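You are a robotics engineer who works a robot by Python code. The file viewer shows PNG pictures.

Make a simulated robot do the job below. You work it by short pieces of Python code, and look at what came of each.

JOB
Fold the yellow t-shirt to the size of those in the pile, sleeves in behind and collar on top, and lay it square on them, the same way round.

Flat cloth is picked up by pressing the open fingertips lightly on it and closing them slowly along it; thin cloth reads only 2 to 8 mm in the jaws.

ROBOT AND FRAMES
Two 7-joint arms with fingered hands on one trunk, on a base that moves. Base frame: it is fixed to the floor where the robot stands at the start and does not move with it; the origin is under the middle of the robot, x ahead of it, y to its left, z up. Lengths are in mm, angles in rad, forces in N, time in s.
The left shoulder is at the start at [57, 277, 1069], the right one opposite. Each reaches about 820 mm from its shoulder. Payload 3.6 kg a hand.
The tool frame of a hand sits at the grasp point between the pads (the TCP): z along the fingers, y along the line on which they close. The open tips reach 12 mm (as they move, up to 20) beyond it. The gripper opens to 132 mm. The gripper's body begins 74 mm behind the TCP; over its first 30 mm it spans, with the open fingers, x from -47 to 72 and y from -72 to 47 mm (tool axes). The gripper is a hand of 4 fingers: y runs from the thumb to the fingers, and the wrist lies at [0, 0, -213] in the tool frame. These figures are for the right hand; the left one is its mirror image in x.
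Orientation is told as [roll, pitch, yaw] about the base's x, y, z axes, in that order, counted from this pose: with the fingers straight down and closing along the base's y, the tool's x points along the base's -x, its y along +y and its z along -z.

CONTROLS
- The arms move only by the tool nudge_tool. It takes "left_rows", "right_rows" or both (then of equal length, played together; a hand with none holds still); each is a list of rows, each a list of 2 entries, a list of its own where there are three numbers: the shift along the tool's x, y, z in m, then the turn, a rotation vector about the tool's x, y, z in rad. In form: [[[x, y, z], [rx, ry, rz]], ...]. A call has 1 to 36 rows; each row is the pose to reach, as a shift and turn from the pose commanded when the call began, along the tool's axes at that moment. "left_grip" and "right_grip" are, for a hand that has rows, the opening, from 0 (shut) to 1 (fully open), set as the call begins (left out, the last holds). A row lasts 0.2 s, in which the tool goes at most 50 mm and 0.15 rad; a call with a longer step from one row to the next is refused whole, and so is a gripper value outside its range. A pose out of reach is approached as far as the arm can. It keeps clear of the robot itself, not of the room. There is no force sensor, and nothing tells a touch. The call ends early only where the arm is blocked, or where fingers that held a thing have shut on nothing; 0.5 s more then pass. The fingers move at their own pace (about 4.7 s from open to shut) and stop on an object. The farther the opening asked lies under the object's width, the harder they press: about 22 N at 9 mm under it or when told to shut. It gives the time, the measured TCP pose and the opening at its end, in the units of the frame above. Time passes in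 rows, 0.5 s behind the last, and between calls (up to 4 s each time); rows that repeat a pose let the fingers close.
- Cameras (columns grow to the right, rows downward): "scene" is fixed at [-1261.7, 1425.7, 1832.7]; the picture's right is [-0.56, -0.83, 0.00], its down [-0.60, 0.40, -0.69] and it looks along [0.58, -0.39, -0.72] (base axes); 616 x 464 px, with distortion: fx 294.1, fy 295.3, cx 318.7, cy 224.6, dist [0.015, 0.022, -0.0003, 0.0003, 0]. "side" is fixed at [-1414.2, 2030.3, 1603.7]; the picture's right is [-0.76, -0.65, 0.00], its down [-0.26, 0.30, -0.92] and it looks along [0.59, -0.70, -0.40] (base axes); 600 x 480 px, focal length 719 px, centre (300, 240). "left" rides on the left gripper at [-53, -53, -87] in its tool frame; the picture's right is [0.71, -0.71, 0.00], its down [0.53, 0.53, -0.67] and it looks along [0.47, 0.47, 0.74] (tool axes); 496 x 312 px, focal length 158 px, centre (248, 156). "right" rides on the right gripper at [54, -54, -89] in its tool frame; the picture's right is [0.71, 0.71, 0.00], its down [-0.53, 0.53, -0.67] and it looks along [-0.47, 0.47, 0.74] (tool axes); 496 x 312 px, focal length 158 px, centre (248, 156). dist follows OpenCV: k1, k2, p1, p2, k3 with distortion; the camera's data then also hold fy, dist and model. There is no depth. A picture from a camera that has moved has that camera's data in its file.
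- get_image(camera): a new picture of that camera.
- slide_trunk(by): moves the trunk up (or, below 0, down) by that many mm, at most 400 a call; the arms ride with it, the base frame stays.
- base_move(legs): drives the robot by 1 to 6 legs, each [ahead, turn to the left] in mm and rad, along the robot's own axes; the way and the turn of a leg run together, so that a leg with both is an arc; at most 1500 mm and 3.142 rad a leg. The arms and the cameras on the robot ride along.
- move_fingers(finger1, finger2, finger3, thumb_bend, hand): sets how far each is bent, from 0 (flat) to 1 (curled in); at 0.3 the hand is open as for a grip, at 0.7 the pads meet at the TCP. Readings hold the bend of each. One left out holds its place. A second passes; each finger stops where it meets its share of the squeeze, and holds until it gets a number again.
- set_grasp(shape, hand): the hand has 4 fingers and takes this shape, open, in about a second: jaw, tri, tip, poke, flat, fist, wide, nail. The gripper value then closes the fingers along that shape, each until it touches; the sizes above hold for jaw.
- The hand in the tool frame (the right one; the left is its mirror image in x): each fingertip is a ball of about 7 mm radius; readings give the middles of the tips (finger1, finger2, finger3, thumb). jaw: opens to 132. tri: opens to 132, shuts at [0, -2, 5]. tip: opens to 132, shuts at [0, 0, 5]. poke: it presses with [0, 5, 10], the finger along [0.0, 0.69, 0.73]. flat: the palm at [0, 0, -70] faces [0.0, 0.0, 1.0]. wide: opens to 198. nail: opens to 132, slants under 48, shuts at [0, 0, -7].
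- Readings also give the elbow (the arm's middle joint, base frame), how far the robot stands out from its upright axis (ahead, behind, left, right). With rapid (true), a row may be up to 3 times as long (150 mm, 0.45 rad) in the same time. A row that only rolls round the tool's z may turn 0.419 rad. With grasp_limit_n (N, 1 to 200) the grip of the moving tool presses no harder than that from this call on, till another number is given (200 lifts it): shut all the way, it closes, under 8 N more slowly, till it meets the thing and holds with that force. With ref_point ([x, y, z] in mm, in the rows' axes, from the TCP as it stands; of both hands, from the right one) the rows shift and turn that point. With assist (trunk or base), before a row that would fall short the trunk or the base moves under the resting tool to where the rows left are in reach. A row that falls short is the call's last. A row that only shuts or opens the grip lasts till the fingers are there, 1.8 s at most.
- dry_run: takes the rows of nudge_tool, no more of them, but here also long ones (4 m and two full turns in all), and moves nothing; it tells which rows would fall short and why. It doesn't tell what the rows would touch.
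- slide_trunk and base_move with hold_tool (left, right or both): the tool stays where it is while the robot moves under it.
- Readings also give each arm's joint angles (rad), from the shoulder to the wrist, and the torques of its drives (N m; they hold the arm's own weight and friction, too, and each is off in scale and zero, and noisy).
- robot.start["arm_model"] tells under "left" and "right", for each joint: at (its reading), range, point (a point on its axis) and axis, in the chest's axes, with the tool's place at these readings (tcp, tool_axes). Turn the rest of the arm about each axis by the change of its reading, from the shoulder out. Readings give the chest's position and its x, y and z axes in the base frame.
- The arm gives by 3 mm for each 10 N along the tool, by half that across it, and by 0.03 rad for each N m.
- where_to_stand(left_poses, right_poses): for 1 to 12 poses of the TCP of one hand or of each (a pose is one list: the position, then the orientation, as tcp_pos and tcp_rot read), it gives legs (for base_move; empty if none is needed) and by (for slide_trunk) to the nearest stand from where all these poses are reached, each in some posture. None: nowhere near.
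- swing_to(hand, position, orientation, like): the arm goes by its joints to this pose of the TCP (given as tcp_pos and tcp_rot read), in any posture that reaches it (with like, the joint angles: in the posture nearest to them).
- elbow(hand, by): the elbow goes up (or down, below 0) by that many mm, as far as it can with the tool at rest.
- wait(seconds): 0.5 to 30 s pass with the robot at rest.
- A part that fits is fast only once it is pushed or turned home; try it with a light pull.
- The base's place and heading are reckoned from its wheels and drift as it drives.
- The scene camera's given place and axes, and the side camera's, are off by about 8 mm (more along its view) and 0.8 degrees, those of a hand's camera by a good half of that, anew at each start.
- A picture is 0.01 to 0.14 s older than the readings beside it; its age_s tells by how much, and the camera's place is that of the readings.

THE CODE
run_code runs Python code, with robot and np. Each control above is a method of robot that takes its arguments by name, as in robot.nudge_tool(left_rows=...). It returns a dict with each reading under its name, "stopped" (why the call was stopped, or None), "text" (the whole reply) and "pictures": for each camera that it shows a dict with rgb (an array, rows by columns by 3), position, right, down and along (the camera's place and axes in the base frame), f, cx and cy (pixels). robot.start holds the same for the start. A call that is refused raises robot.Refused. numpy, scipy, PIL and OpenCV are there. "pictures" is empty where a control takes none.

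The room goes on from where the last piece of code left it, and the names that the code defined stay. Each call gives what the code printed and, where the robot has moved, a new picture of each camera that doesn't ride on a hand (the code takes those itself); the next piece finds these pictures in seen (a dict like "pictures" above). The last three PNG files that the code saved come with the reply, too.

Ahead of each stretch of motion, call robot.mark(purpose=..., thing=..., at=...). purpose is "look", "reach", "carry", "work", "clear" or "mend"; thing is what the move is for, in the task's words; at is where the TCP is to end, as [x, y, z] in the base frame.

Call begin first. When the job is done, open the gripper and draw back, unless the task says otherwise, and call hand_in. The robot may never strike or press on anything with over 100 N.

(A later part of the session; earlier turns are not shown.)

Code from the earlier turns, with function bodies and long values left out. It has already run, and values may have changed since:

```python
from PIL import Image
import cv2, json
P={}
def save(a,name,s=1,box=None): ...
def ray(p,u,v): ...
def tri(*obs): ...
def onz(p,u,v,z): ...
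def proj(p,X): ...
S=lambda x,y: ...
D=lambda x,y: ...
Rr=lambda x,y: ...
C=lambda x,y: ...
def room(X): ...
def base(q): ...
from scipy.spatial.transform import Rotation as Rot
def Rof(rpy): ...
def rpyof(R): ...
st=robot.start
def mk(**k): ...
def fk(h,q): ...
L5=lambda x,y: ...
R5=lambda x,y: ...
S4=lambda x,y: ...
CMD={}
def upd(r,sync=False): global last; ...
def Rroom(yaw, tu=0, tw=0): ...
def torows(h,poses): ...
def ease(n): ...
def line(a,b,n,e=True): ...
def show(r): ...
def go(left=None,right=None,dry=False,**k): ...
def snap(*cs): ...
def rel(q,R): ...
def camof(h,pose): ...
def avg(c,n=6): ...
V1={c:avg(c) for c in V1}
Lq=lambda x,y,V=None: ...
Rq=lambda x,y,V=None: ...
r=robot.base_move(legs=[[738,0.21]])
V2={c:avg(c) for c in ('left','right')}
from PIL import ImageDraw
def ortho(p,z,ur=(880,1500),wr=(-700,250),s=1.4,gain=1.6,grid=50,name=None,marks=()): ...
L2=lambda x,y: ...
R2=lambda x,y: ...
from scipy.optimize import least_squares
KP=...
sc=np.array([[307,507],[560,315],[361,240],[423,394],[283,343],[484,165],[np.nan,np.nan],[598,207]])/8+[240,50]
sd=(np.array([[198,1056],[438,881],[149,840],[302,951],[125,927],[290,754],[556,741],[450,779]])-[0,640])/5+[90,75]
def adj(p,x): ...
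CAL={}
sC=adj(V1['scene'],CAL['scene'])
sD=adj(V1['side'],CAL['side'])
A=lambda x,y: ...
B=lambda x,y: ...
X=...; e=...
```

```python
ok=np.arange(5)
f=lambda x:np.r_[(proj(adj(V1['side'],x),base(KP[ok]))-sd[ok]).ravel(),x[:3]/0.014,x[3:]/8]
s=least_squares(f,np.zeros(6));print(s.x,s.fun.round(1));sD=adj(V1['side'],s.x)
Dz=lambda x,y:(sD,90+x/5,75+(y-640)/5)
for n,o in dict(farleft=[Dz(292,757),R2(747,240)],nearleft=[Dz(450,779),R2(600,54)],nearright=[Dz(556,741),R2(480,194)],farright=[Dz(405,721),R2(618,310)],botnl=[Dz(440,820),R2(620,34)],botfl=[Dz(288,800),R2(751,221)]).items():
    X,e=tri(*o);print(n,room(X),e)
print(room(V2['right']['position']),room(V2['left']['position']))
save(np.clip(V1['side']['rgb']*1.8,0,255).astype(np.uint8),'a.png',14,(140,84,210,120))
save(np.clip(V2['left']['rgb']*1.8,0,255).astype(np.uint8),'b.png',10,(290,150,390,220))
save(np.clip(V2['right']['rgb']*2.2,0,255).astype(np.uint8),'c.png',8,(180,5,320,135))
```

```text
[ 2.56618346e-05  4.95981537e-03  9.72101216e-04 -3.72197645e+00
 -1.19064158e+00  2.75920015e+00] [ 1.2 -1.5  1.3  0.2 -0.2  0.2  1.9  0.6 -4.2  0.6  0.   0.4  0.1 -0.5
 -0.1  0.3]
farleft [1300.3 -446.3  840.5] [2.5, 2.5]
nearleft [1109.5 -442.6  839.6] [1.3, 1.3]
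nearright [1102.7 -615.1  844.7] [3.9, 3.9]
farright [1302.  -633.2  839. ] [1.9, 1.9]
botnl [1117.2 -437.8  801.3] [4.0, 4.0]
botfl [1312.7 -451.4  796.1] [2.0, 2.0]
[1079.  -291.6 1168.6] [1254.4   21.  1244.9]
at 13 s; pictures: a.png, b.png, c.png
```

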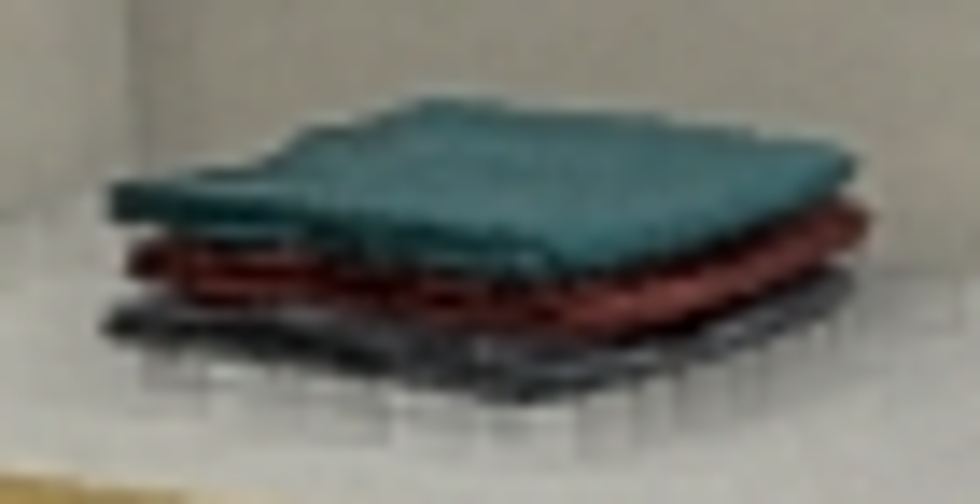

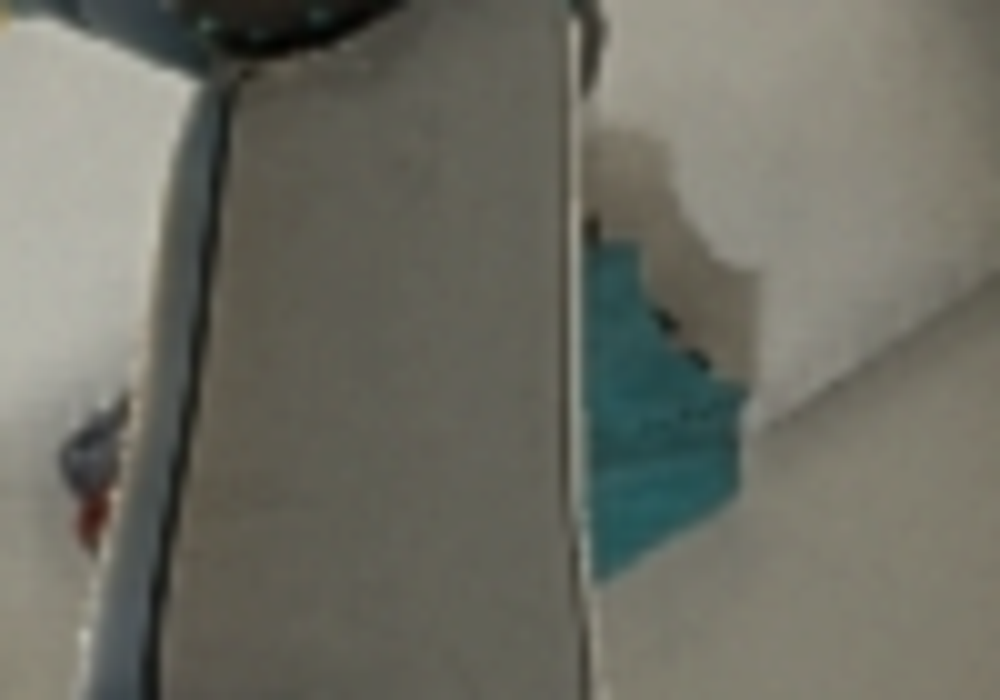

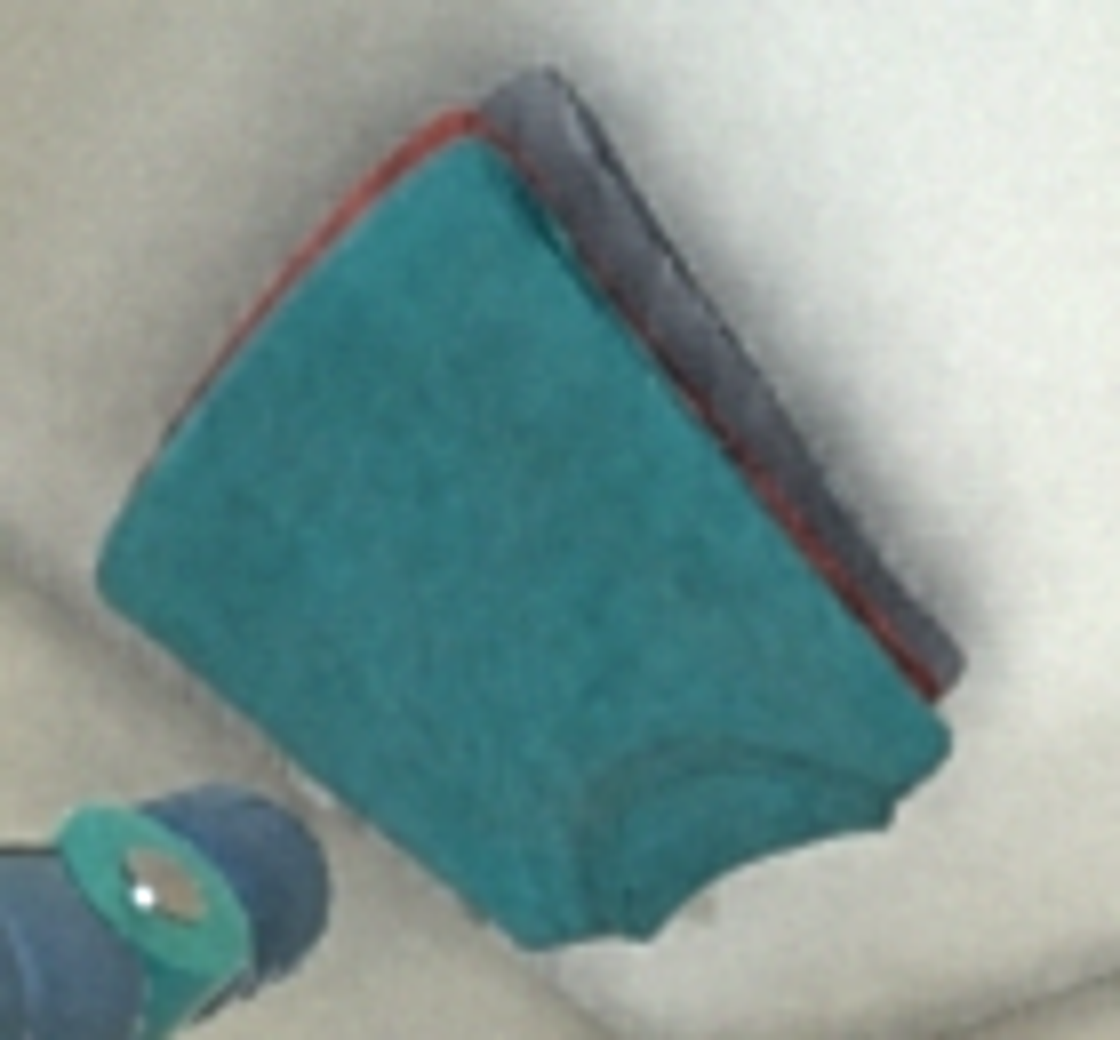

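```python
RL=Rroom(90);RR=Rroom(-90)
gl=np.array([1079,122,803.]);gr=np.array([1083,-265,803.])
robot.mark(purpose='reach',thing='yellow t-shirt, near side fold line',at=list(base(gl)))
l=line(CMD['left'],(base(gl+[0,0,85]),RL),12);r_=line(CMD['right'],(base(gr+[0,0,85]),RR),12)
r=go(l,r_)
print(r['chest position'])
V3={c:avg(c) for c in ('left','right')}
save(V3['left']['rgb'],'l.png',2.5);save(V3['right']['rgb'],'r.png',2.5)
```

```text
t 15.4 stopped None
left [1078.8  121.9  887.7] cmd [1079.  122.  888.] rot [ 0.1  0.1 89.7] w 46.4 elbow [ 995.3  393.4 1163.1] q [ 1.23  1.19 -1.35  2.26 -1.72  1.37  1.37]
right [1082.7 -265.   888. ] cmd [1083. -265.  888.] rot [ -0.1   0.  -89.8] w 44.5 elbow [1034. -544. 1164.] q [ 1.41  0.85 -1.45  2.1   1.46 -1.37  1.5 ]
[736.0, 69.9, 1152.5]
at 15 s; pictures: scene, side, l.png, r.png
```

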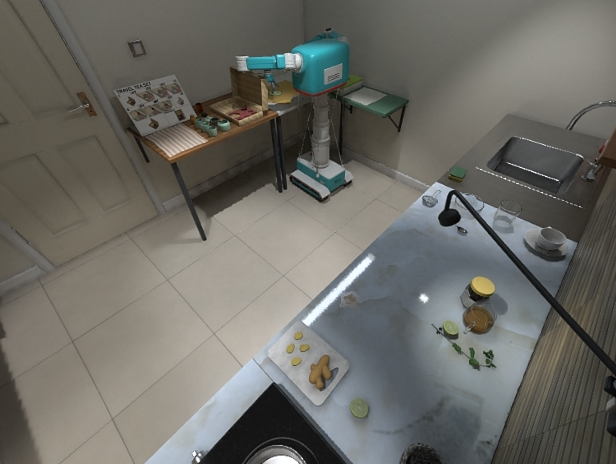

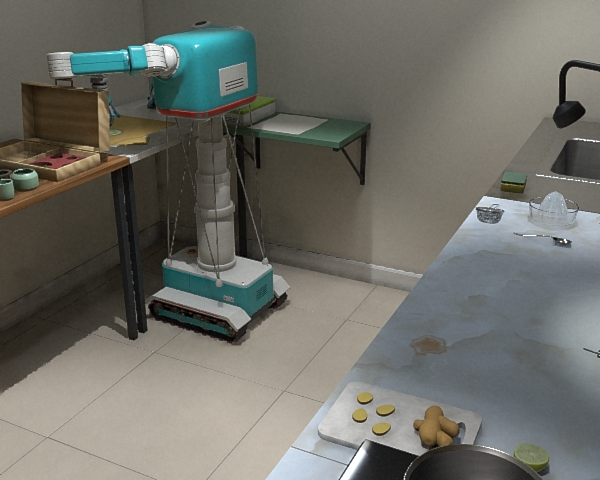

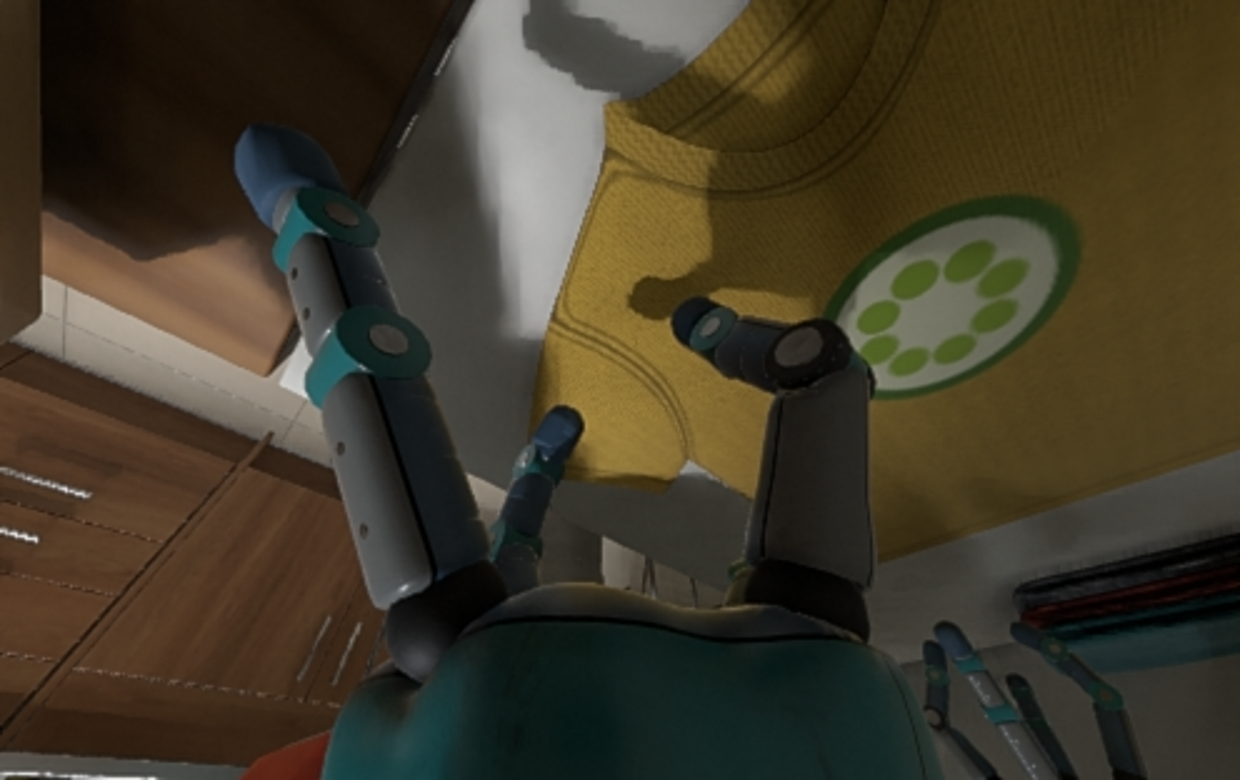

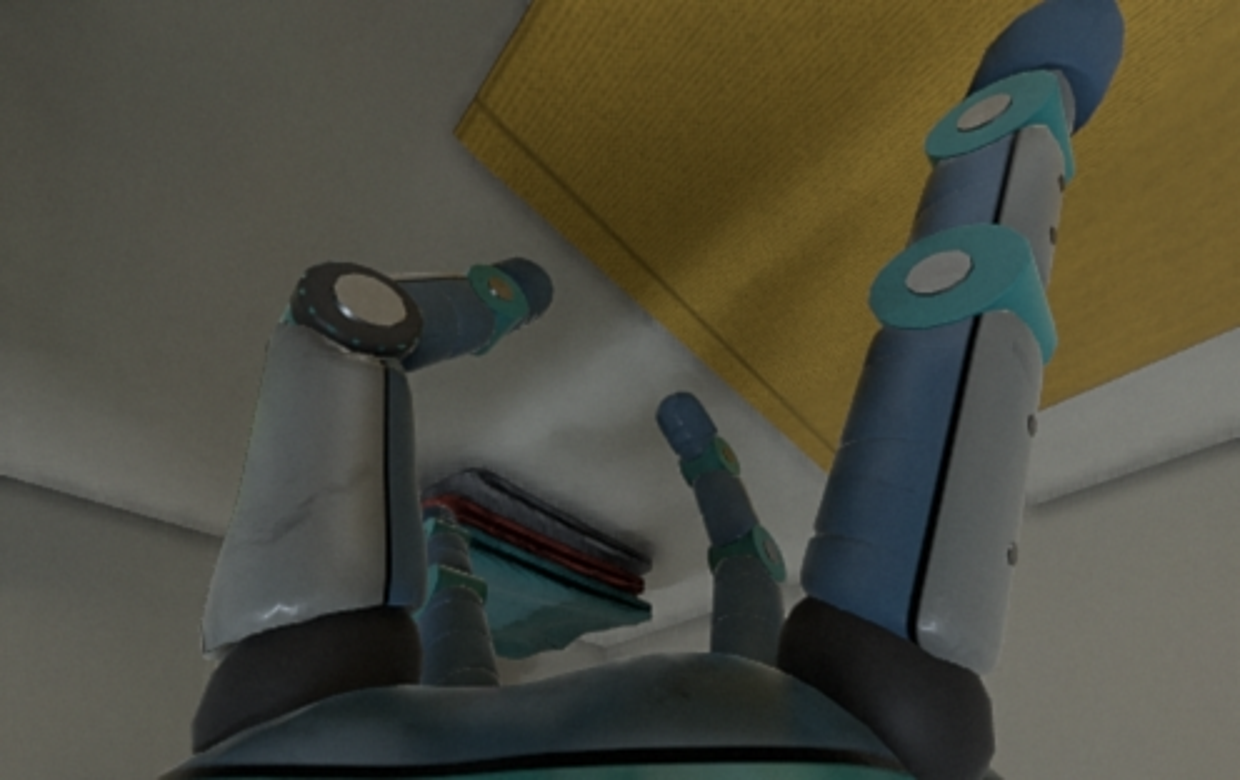

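```python
L3=lambda x,y:(V3['left'],x/2.5,y/2.5);R3=lambda x,y:(V3['right'],x/2.5,y/2.5)
for n,o in dict(neck=[L2(357,177),L3(605,101)],logo=[L2(545.5,267),L3(944,318)],armpit=[L2(459,375),L3(690,460)],hem=[L2(617,476),R3(452,132)],tcorner=[L2(194,320),L3(276,381)]).items():
    X,e=tri(*o);print(n,room(X),e)
ortho(V3['left'],790,ur=(880,1300),wr=(-120,240),s=2.5,name='a.png',marks=[gl+[30,0,0],gl-[30,0,0]]);ortho(V3['right'],790,ur=(950,1400),wr=(-400,-100),s=2.5,gain=2,name='b.png',marks=[gr+[30,0,0],gr-[30,0,0]])
r=robot.elbow(hand='left',by=160);upd(r);show(r)
```

```text
neck [1114.4  165.1  786.5] [1.9, 1.9]
logo [1173.1  -17.6  801.4] [3.2, 3.2]
armpit [1005.9  -22.3  797.5] [1.9, 1.9]
hem [1003.7 -288.8  776.7] [5.3, 5.3]
tcorner [896.2 207.7 809.9] [1.1, 1.1]
t 17.1 stopped None
left [1079.3  121.5  888. ] cmd [1079.  122.  888.] rot [ 0.1 -0.1 89.8] w 46.4 elbow [1021.6  297.1 1325.8] q [ 2.06  0.98 -2.37  2.24 -1.51  0.68  1.41]
right [1083.2 -265.5  887.7] cmd [1083. -265.  888.] rot [ -0.1   0.  -89.8] w 44.5 elbow [1033.9 -543.9 1163.3] q [ 1.41  0.85 -1.45  2.09  1.46 -1.37  1.5 ]
at 17 s; pictures: scene, side, a.png, b.png
```

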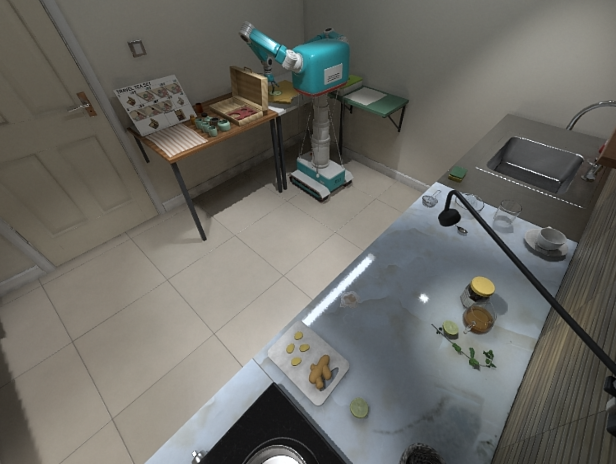

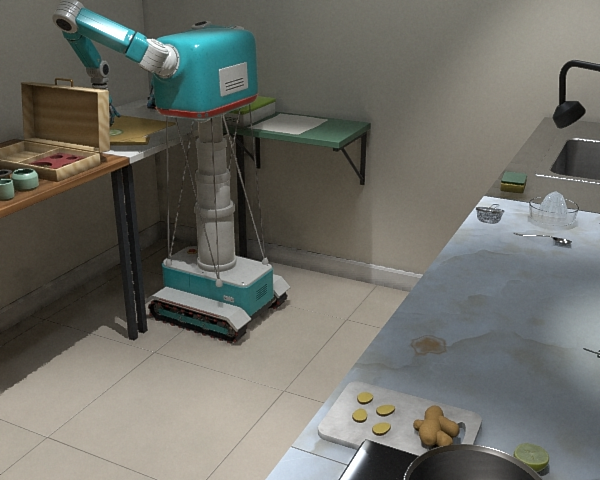

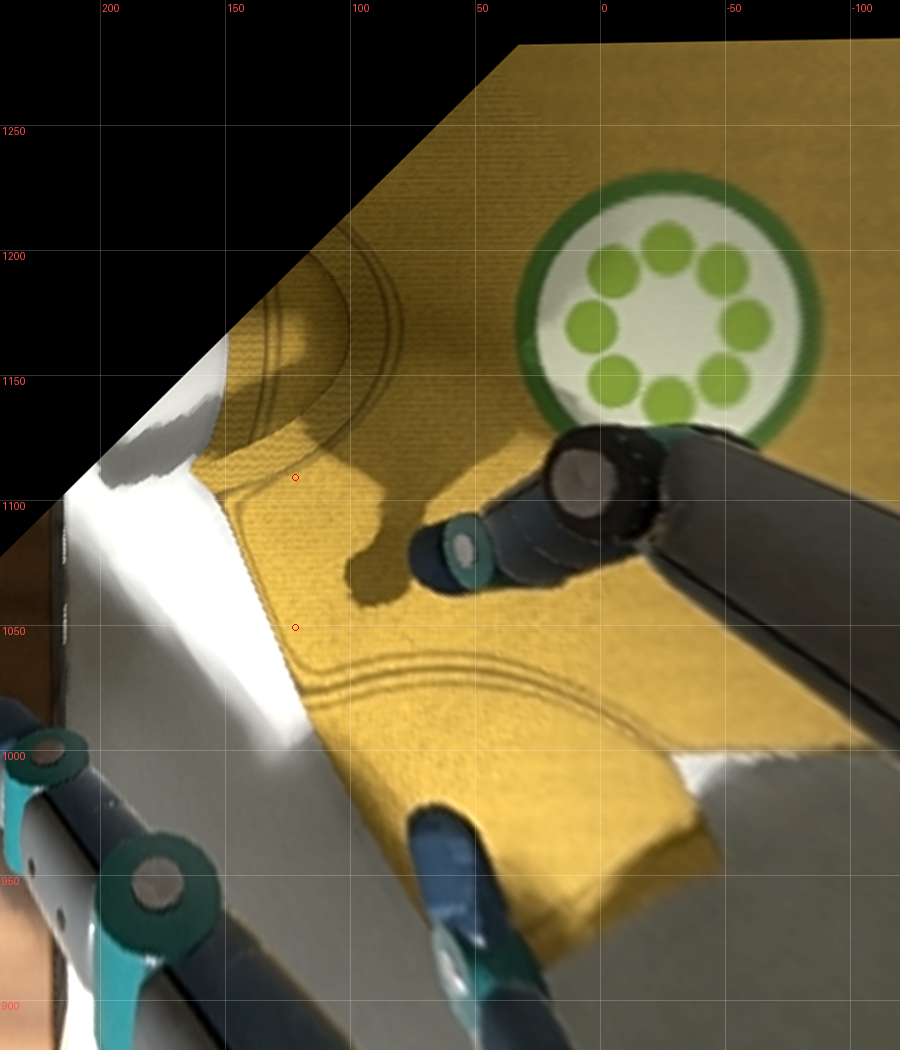

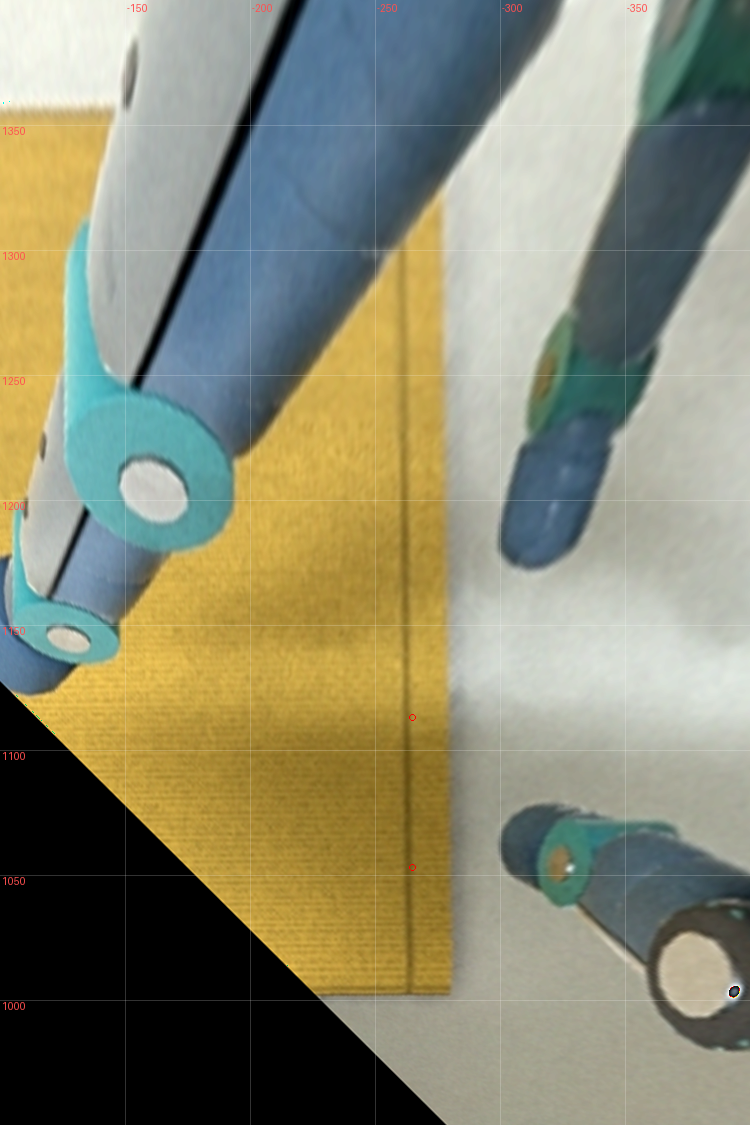

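```python
def ortho(p,z,ur=(880,1500),wr=(-700,250),s=1.4,gain=1.6,grid=50,name=None,marks=(),raw=False):
    us=np.arange(ur[1],ur[0],-1/s);ws=np.arange(wr[1],wr[0],-1/s)
    Wg,Ug=np.meshgrid(ws,us);X=base(np.stack([Ug,Wg,np.full_like(Ug,z)],-1))
    uv=proj(p,X).astype(np.float32);bad=((X-p['position'])@p['along'])<1;uv[bad]=-10
    im=cv2.remap(p['rgb'],uv[...,0]-.5,uv[...,1]-.5,cv2.INTER_CUBIC)
    if raw:return im
    im=Image.fromarray(np.clip(im*gain,0,255).astype(np.uint8));d=ImageDraw.Draw(im,'RGBA')
    if grid:
        for u in range(int(np.ceil(ur[0]/grid))*grid,ur[1],grid):
            y=(ur[1]-u)*s;d.line([(0,y),(im.width,y)],fill=(255,255,255,50));d.text((2,y),str(u),fill=(255,80,80,255))
        for w in range(int(np.ceil(wr[0]/grid))*grid,wr[1],grid):
            x=(wr[1]-w)*s;d.line([(x,0),(x,im.height)],fill=(255,255,255,50));d.text((x+2,2),str(w),fill=(255,80,80,255))
    for m in marks:
        x=(wr[1]-m[1])*s;y=(ur[1]-m[0])*s;d.ellipse([x-3,y-3,x+3,y+3],outline=(255,0,0,255))
    if name: im.save(name)
    return im
# patch matches between left views on the cloth plane
def match(pa,pb,c,half=22,z=797,srch=14):
    s=2
    a=ortho(pa,z,(c[0]-half,c[0]+half),(c[1]-half,c[1]+half),s,raw=True).astype(np.float32)
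    b=ortho(pb,z,(c[0]-half-srch,c[0]+half+srch),(c[1]-half-srch,c[1]+half+srch),s,raw=True).astype(np.float32)
    ft=lambda i:cv2.GaussianBlur(np.log((i[...,2]+8)/(i[...,0]+8)),(0,0),3)
    m=cv2.matchTemplate(ft(b),ft(a),cv2.TM_CCOEFF_NORMED);_,v,_,loc=cv2.minMaxLoc(m)
    d=np.array([srch-loc[1]/s,srch-loc[0]/s])
    return proj(pa,base([*c,z])),proj(pb,base([*(np.array(c)+d),z])),v,d
M=[]
for c in [(1173,12),(1173,-45),(1203,-17),(1150,-17),(1205,15),(1205,-50),(1145,12),(1130,165),(1008,-45)]:
    m=match(V2['left'],V3['left'],c,half=20 if c[1]<100 else 14);print(c,round(m[2],2),m[3]);M.append(m)
```

```text
(1173, 12) 0.98 [-6. -2.]
(1173, -45) 0.99 [-6.  -2.5]
(1203, -17) 0.99 [-5.5 -2.5]
(1150, -17) 0.97 [-5.5 -2.5]
(1205, 15) 0.99 [-5.  -1.5]
(1205, -50) 0.98 [-5. -3.]
(1145, 12) 0.91 [-5.5 -1. ]
(1130, 165) 0.99 [-6.  1.]
(1008, -45) 1.0 [-7.5 -2.5]
at 17 s; pictures: none, as the robot has not moved
```

```python
gl=np.array([1075,117,816.]);gr=np.array([1076,-261,816.])
l=line(CMD['left'],(base(gl),RL),5);r_=line(CMD['right'],(base(gr),RR),5)
r=go(l,r_)
def st_(r):
    for h in ('left','right'):print(h,r[h+'_tcp_pos'][2],r[h+'_joint torques'],r[h+'_fingertips'],r[h+'_bend'])
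st_(r)
V4={c:avg(c) for c in ('left','right')}
save(V4['left']['rgb'],'l.png',2.5);save(V4['right']['rgb'],'r.png',2.5)
```

```text
t 18.6 stopped None
left [1074.8  117.   816.2] cmd [1075.  117.  816.] rot [ 0.2  0.  89.8] w 46.4 elbow [1049.1  307.7 1247.1] q [ 1.75  0.95 -2.22  2.17 -1.79  0.74  1.58]
right [1076.7 -261.1  815.4] cmd [1076. -261.  816.] rot [ -0.1   0.  -89.8] w 44.5 elbow [1034.4 -533.9 1117.9] q [ 1.29  0.77 -1.54  2.02  1.28 -1.29  1.52]
left 816.2 [11.94, 3.5, 3.08, 0.04, -0.01, -0.01, -0.04] [[-92.6, 0.1, -6.2], [-0.3, 29.2, 5.3], [93.1, -0.5, -7.4], [0.6, -31.0, 4.3]] [0.08, 0.56, 0.08, 0.55]
right 815.4 [10.56, 4.1, 5.66, 2.05, -0.21, -0.08, 0.02] [[92.6, 0.0, -5.9], [-0.3, 29.8, 5.6], [-93.5, 0.1, -7.6], [0.4, -30.2, 6.1]] [0.09, 0.56, 0.08, 0.57]
at 19 s; pictures: scene, side, l.png, r.png
```

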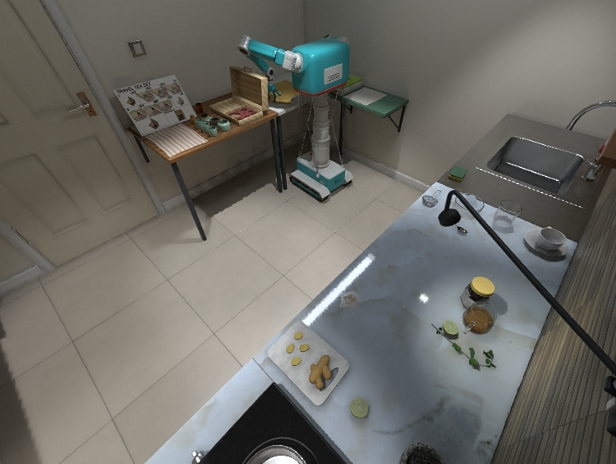

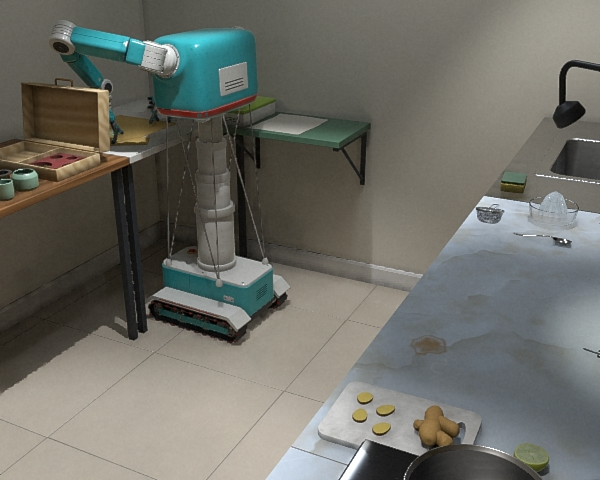

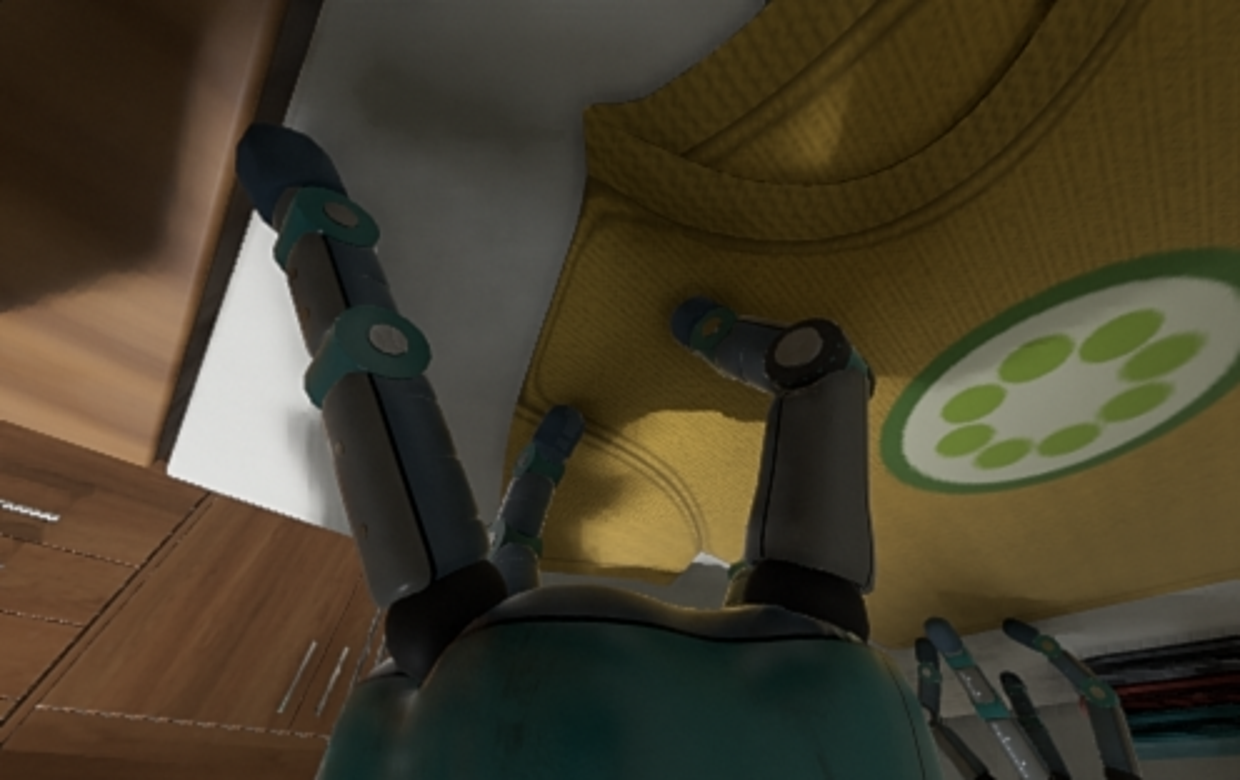

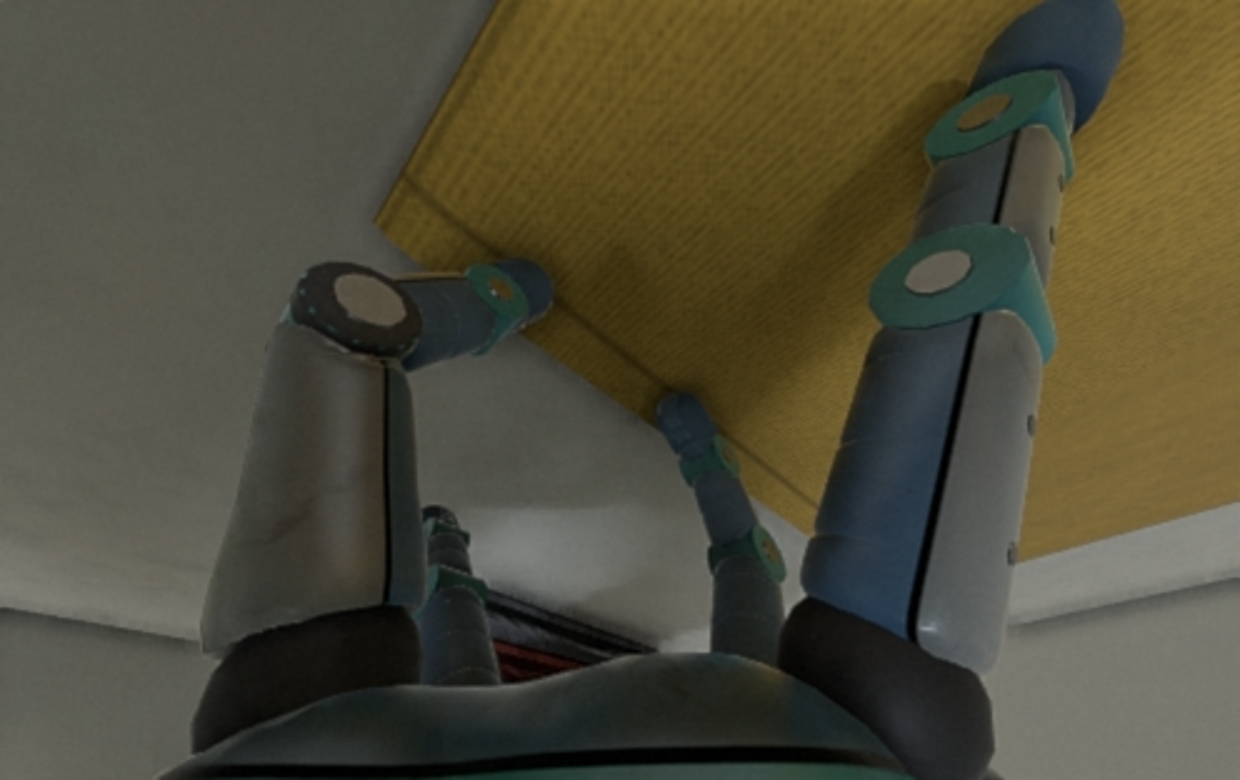

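```python
def score(pa,pb,reg,z):
    a=ortho(pa,z,*reg,2,raw=True).astype(np.float32).sum(2);b=ortho(pb,z,*reg,2,raw=True).astype(np.float32).sum(2)
    f=lambda i:(lambda l:cv2.GaussianBlur(l,(0,0),2)-cv2.GaussianBlur(l,(0,0),6))(np.log(i+10))
    return np.corrcoef(f(a).ravel(),f(b).ravel())[0,1]
for h,regs in (('left',[((1140,1230),(-60,40)),((1110,1170),(70,150))]),('right',[((985,1020),(-295,-235))])):
    for reg in regs:
        zs=np.arange(785,812,1.);sc_=[score(V3[h],V4[h],reg,z) for z in zs];print(h,zs[np.argmax(sc_)],max(sc_))
L4=lambda x,y:(V4['left'],x/2.5,y/2.5);R4=lambda x,y:(V4['right'],x/2.5,y/2.5)
for n,o in dict(armpit=[L4(700,553),L3(690,460)],hem=[R4(373,221),R3(452,132)],tcorner=[L4(166,472),L3(279,383)]).items():
    X,e=tri(*o);print(n,room(X),e)
ortho(V4['left'],798,ur=(950,1250),wr=(-100,240),s=2.5,name='a.png',marks=[gl+[30,0,0],gl-[30,0,0]]);ortho(V4['right'],798,ur=(950,1400),wr=(-400,-100),s=2.5,gain=2,name='b.png',marks=[gr+[30,0,0],gr-[30,0,0]])
```

```text
left 793.0 0.44347408858547377
left 790.0 0.11671047675285498
right 785.0 0.08306667767520545
armpit [1002.   -22.2  797.2] [1.7, 1.7]
hem [1004.7 -274.2  804.7] [0.1, 0.1]
tcorner [875.8 210.6 796.5] [0.8, 0.8]
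at 19 s; pictures: a.png, b.png
```

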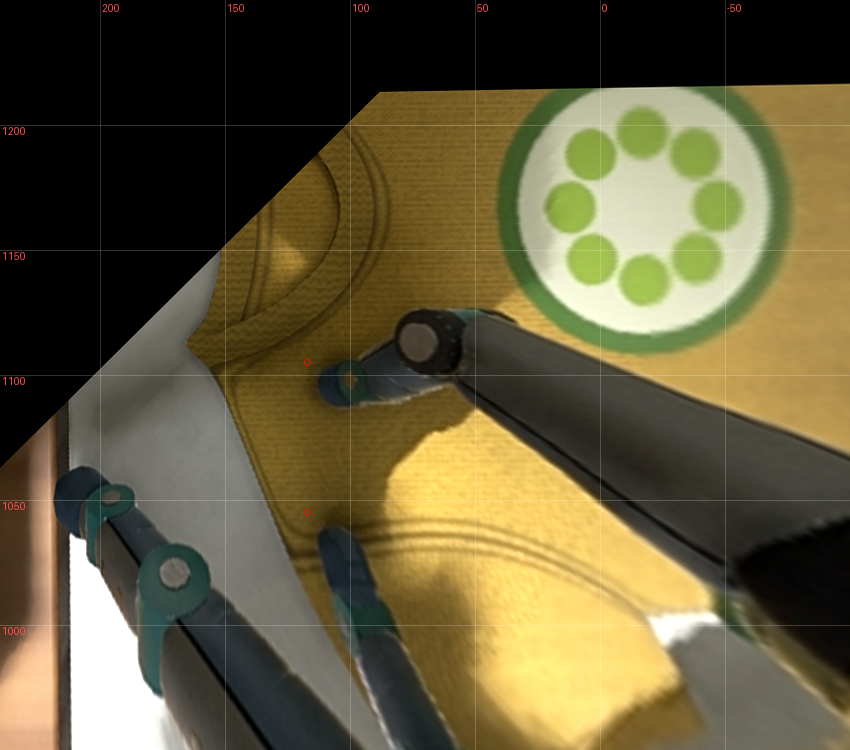

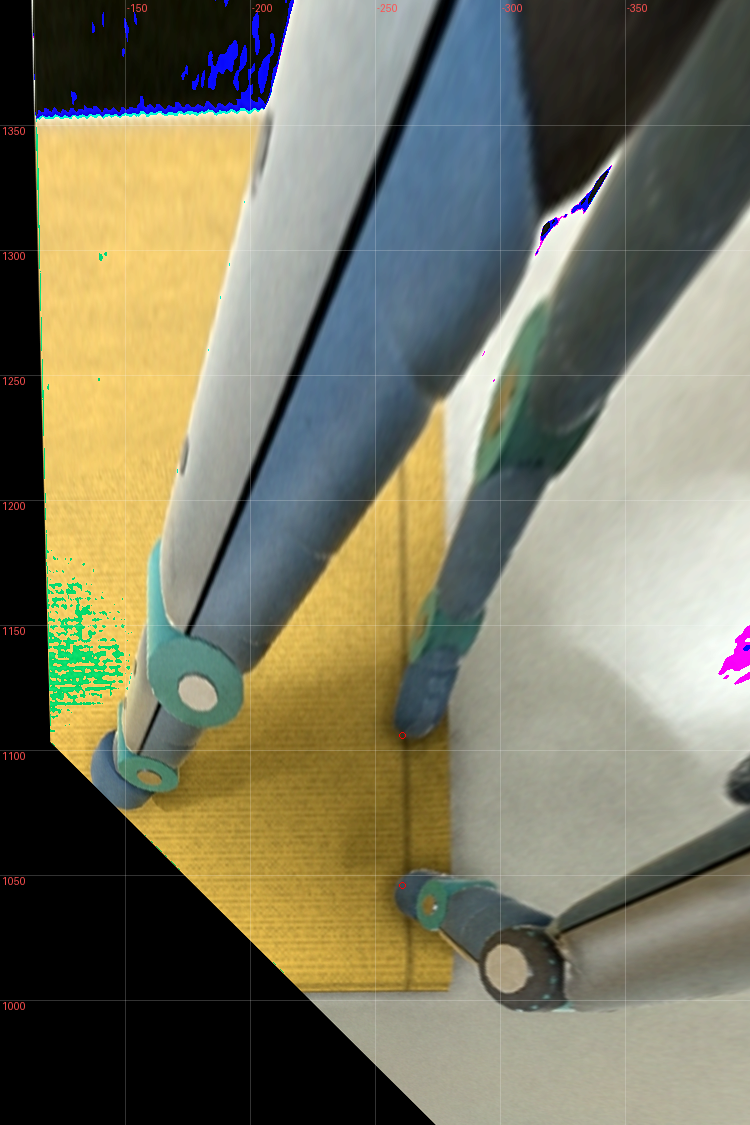

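```python
tiles=[];info=[]
r1=dict(left=[[-92.6,0.1,-6.2],[-0.3,29.2,5.3],[93.1,-0.5,-7.4],[0.6,-31.0,4.3]],right=[[92.6,0.0,-5.9],[-0.3,29.8,5.6],[-93.5,0.1,-7.6],[0.4,-30.2,6.1]])
guess={('left',0):[(403,222),(498,478),(747,478),(843,220)],('right',0):[(885,152),(754,477),(470,477),(330,152)],('left',1):[(275,165),(563,427),None,(695,322)],('right',1):[(1075,45),(682,415),(440,522),(527,285)]}
im=Image.new('RGB',(4*300,4*300))
for j,(k,g) in enumerate(guess.items()):
    src=(P if k[1]==0 else V1)[k[0]]['rgb']
    for i,q in enumerate(g):
        if q is None:continue
        x0,y0=int(q[0]/2.5)-30,int(q[1]/2.5)-30
        t=Image.fromarray(np.clip(src*1.8,0,255).astype(np.uint8)).crop((x0,y0,x0+60,y0+60)).resize((300,300),Image.BICUBIC)
        im.paste(t,(i*300,j*300));info.append((k,i,x0,y0))
im.save('a.png');print(info)
```

```text
[(('left', 0), 0, 131, 58), (('left', 0), 1, 169, 161), (('left', 0), 2, 268, 161), (('left', 0), 3, 307, 58), (('right', 0), 0, 324, 30), (('right', 0), 1, 271, 160), (('right', 0), 2, 158, 160), (('right', 0), 3, 102, 30), (('left', 1), 0, 80, 36), (('left', 1), 1, 195, 140), (('left', 1), 3, 248, 98), (('right', 1), 0, 400, -12), (('right', 1), 1, 242, 136), (('right', 1), 2, 146, 178), (('right', 1), 3, 180, 84)]
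at 19 s; pictures: a.png
```

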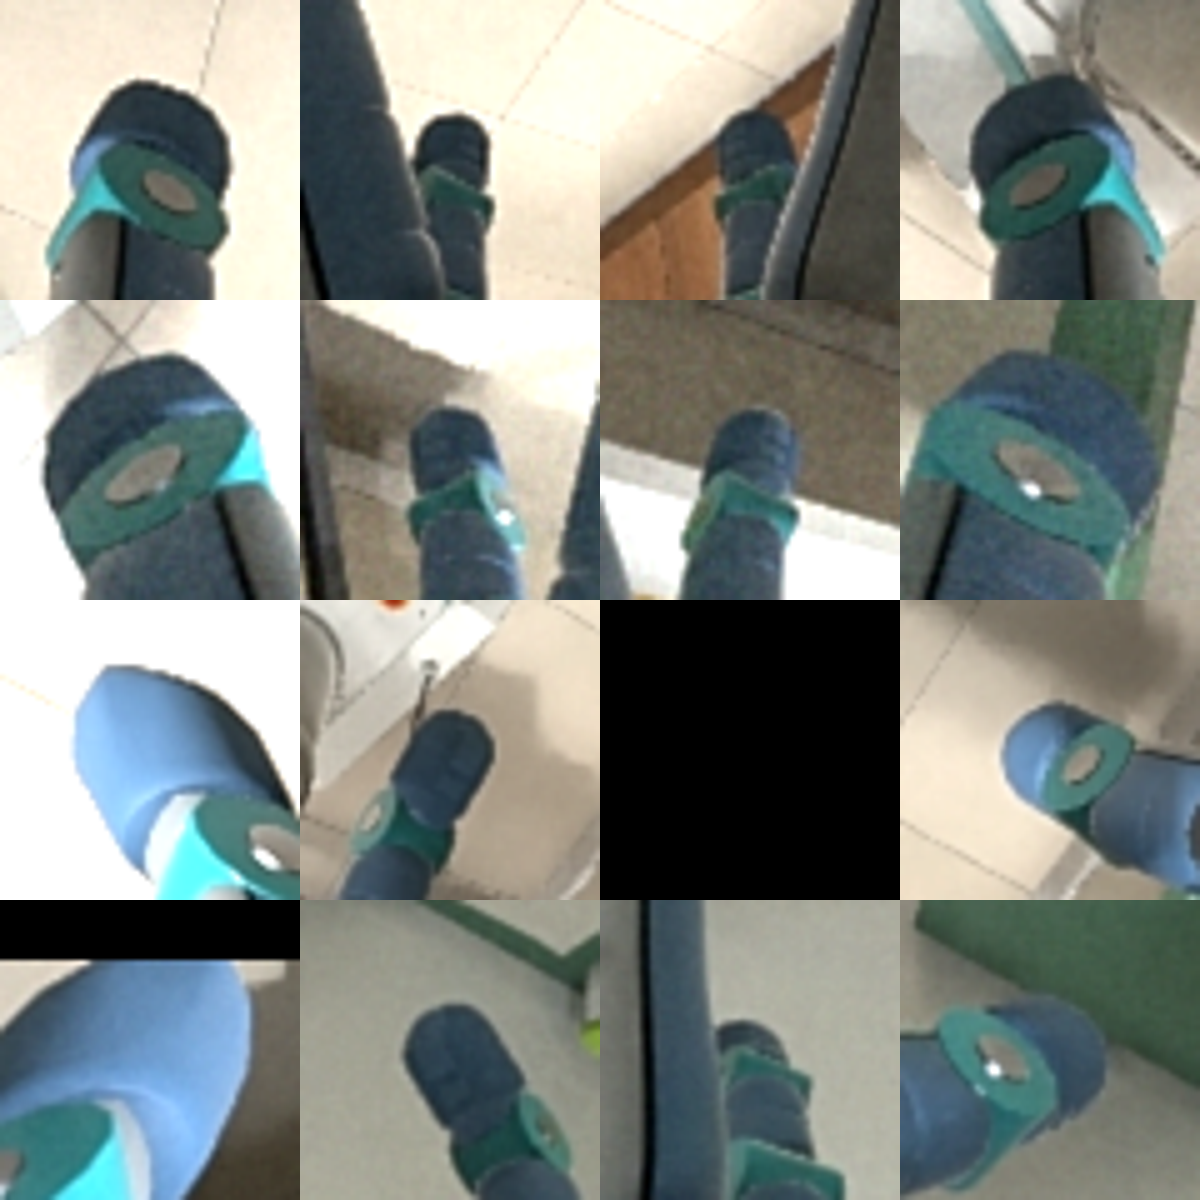

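```python
cen=[(150,148),(153,150),(153,148),(152,145),(150,148),(153,148),(152,150),(148,148),(145,140),(155,150),(152,152),(150,145),(148,148),(145,152),(152,152)]
obs={'left':[],'right':[]}
for (k,i,x0,y0),c in zip(info,cen):
    h=k[0];ft=(st[h+'_fingertips'] if k[1]==0 else r1[h])[i]
    obs[h].append((np.array(ft),np.array([x0+c[0]/5,y0+c[1]/5])))
def toolcam(h):
    p=P[h];R=Rof(st[h+'_tcp_rot']);t=np.array(st[h+'_tcp_pos'])
    q=dict(p);q['position']=R.T@(p['position']-t)
    for k in ('right','down','along'):q[k]=R.T@p[k]
    return q
HC={}
for h in obs:
    tc=toolcam(h);X=np.array([o[0] for o in obs[h]]);uv=np.array([o[1] for o in obs[h]])
    f=lambda x:np.r_[((proj(adj(tc,x),X)-uv)/1.5).ravel(),x[:3]/0.007,x[3:]/5]
    s=least_squares(f,np.zeros(6));HC[h]=s.x;print(h,np.degrees(s.x[:3]).round(2),s.x[3:].round(1),(s.fun[:-6]*1.5).round(1))
TC={h:toolcam(h) for h in obs}
def fix(p,h):
    if p.get('fixed'):return p
    Mw=np.stack([p[k] for k in ('right','down','along')],1);Mt=np.stack([TC[h][k] for k in ('right','down','along')],1)
    R=Mw@Mt.T;x=HC[h];q=adj(p,np.r_[R@x[:3],R@x[3:]]);q['fixed']=True;return q
for V in (V1,V2,V3,V4):
    for h in ('left','right'):V[h]=fix(V[h],h)
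for n,o in dict(armpit=[L4(700,553),L3(690,460),L2(459,375)],hem=[R4(373,221),R3(452,132),L2(617,476)],tcorner=[L4(166,472),L3(279,383),L2(196,320)],logo=[L2(545.5,267),L3(944,318)],neck=[L2(357,177),L3(605,101),L4(586,104)],corner=[L2(1003,422),R2(676,358)],pile=[L2(910,497),R2(620,310)]).items():
    X,e=tri(*o);print(n,room(X),e)
ortho(V4['left'],800,ur=(950,1250),wr=(-100,240),s=2.5,name='a.png',marks=[gl+[30,0,0],gl-[30,0,0]]);ortho(V4['right'],800,ur=(950,1400),wr=(-400,-100),s=2.5,gain=1.9,name='b.png',marks=[gr+[30,0,0],gr-[30,0,0]])
ortho(V2['left'],800,wr=(-450,280),s=1.7,name='c.png');
```

```text
left [-0.02  0.07  0.24] [-6.8 -5.3 -2.8] [-0.7 -1.6 -1.4  0.5  0.1  0.  -0.2 -0.9  1.   0.5 -1.  -0.2  1.3  1.8]
right [-0.21 -0.48  0.14] [-4.1  7.6  9.1] [-0.3 -1.1  0.9 -0.3  1.8 -0.5  1.2 -2.  -0.8  0.8  1.   0.5 -1.7  2.6
 -1.1  1. ]
armpit [1008.1  -14.6  800.3] [2.8, 1.1, 2.5]
hem [1011.5 -283.2  787.5] [1.4, 0.4, 1.0]
tcorner [895.7 216.2 807.1] [1.5, 2.3, 0.9]
logo [1177.   -10.7  805.1] [2.8, 2.8]
neck [1118.7  172.3  791.2] [2.1, 1.4, 1.4]
corner [1482.9 -692.8  790.2] [1.5, 1.5]
pile [1297.6 -615.4  855.7] [3.2, 3.2]
at 19 s; pictures: a.png, b.png, c.png
```

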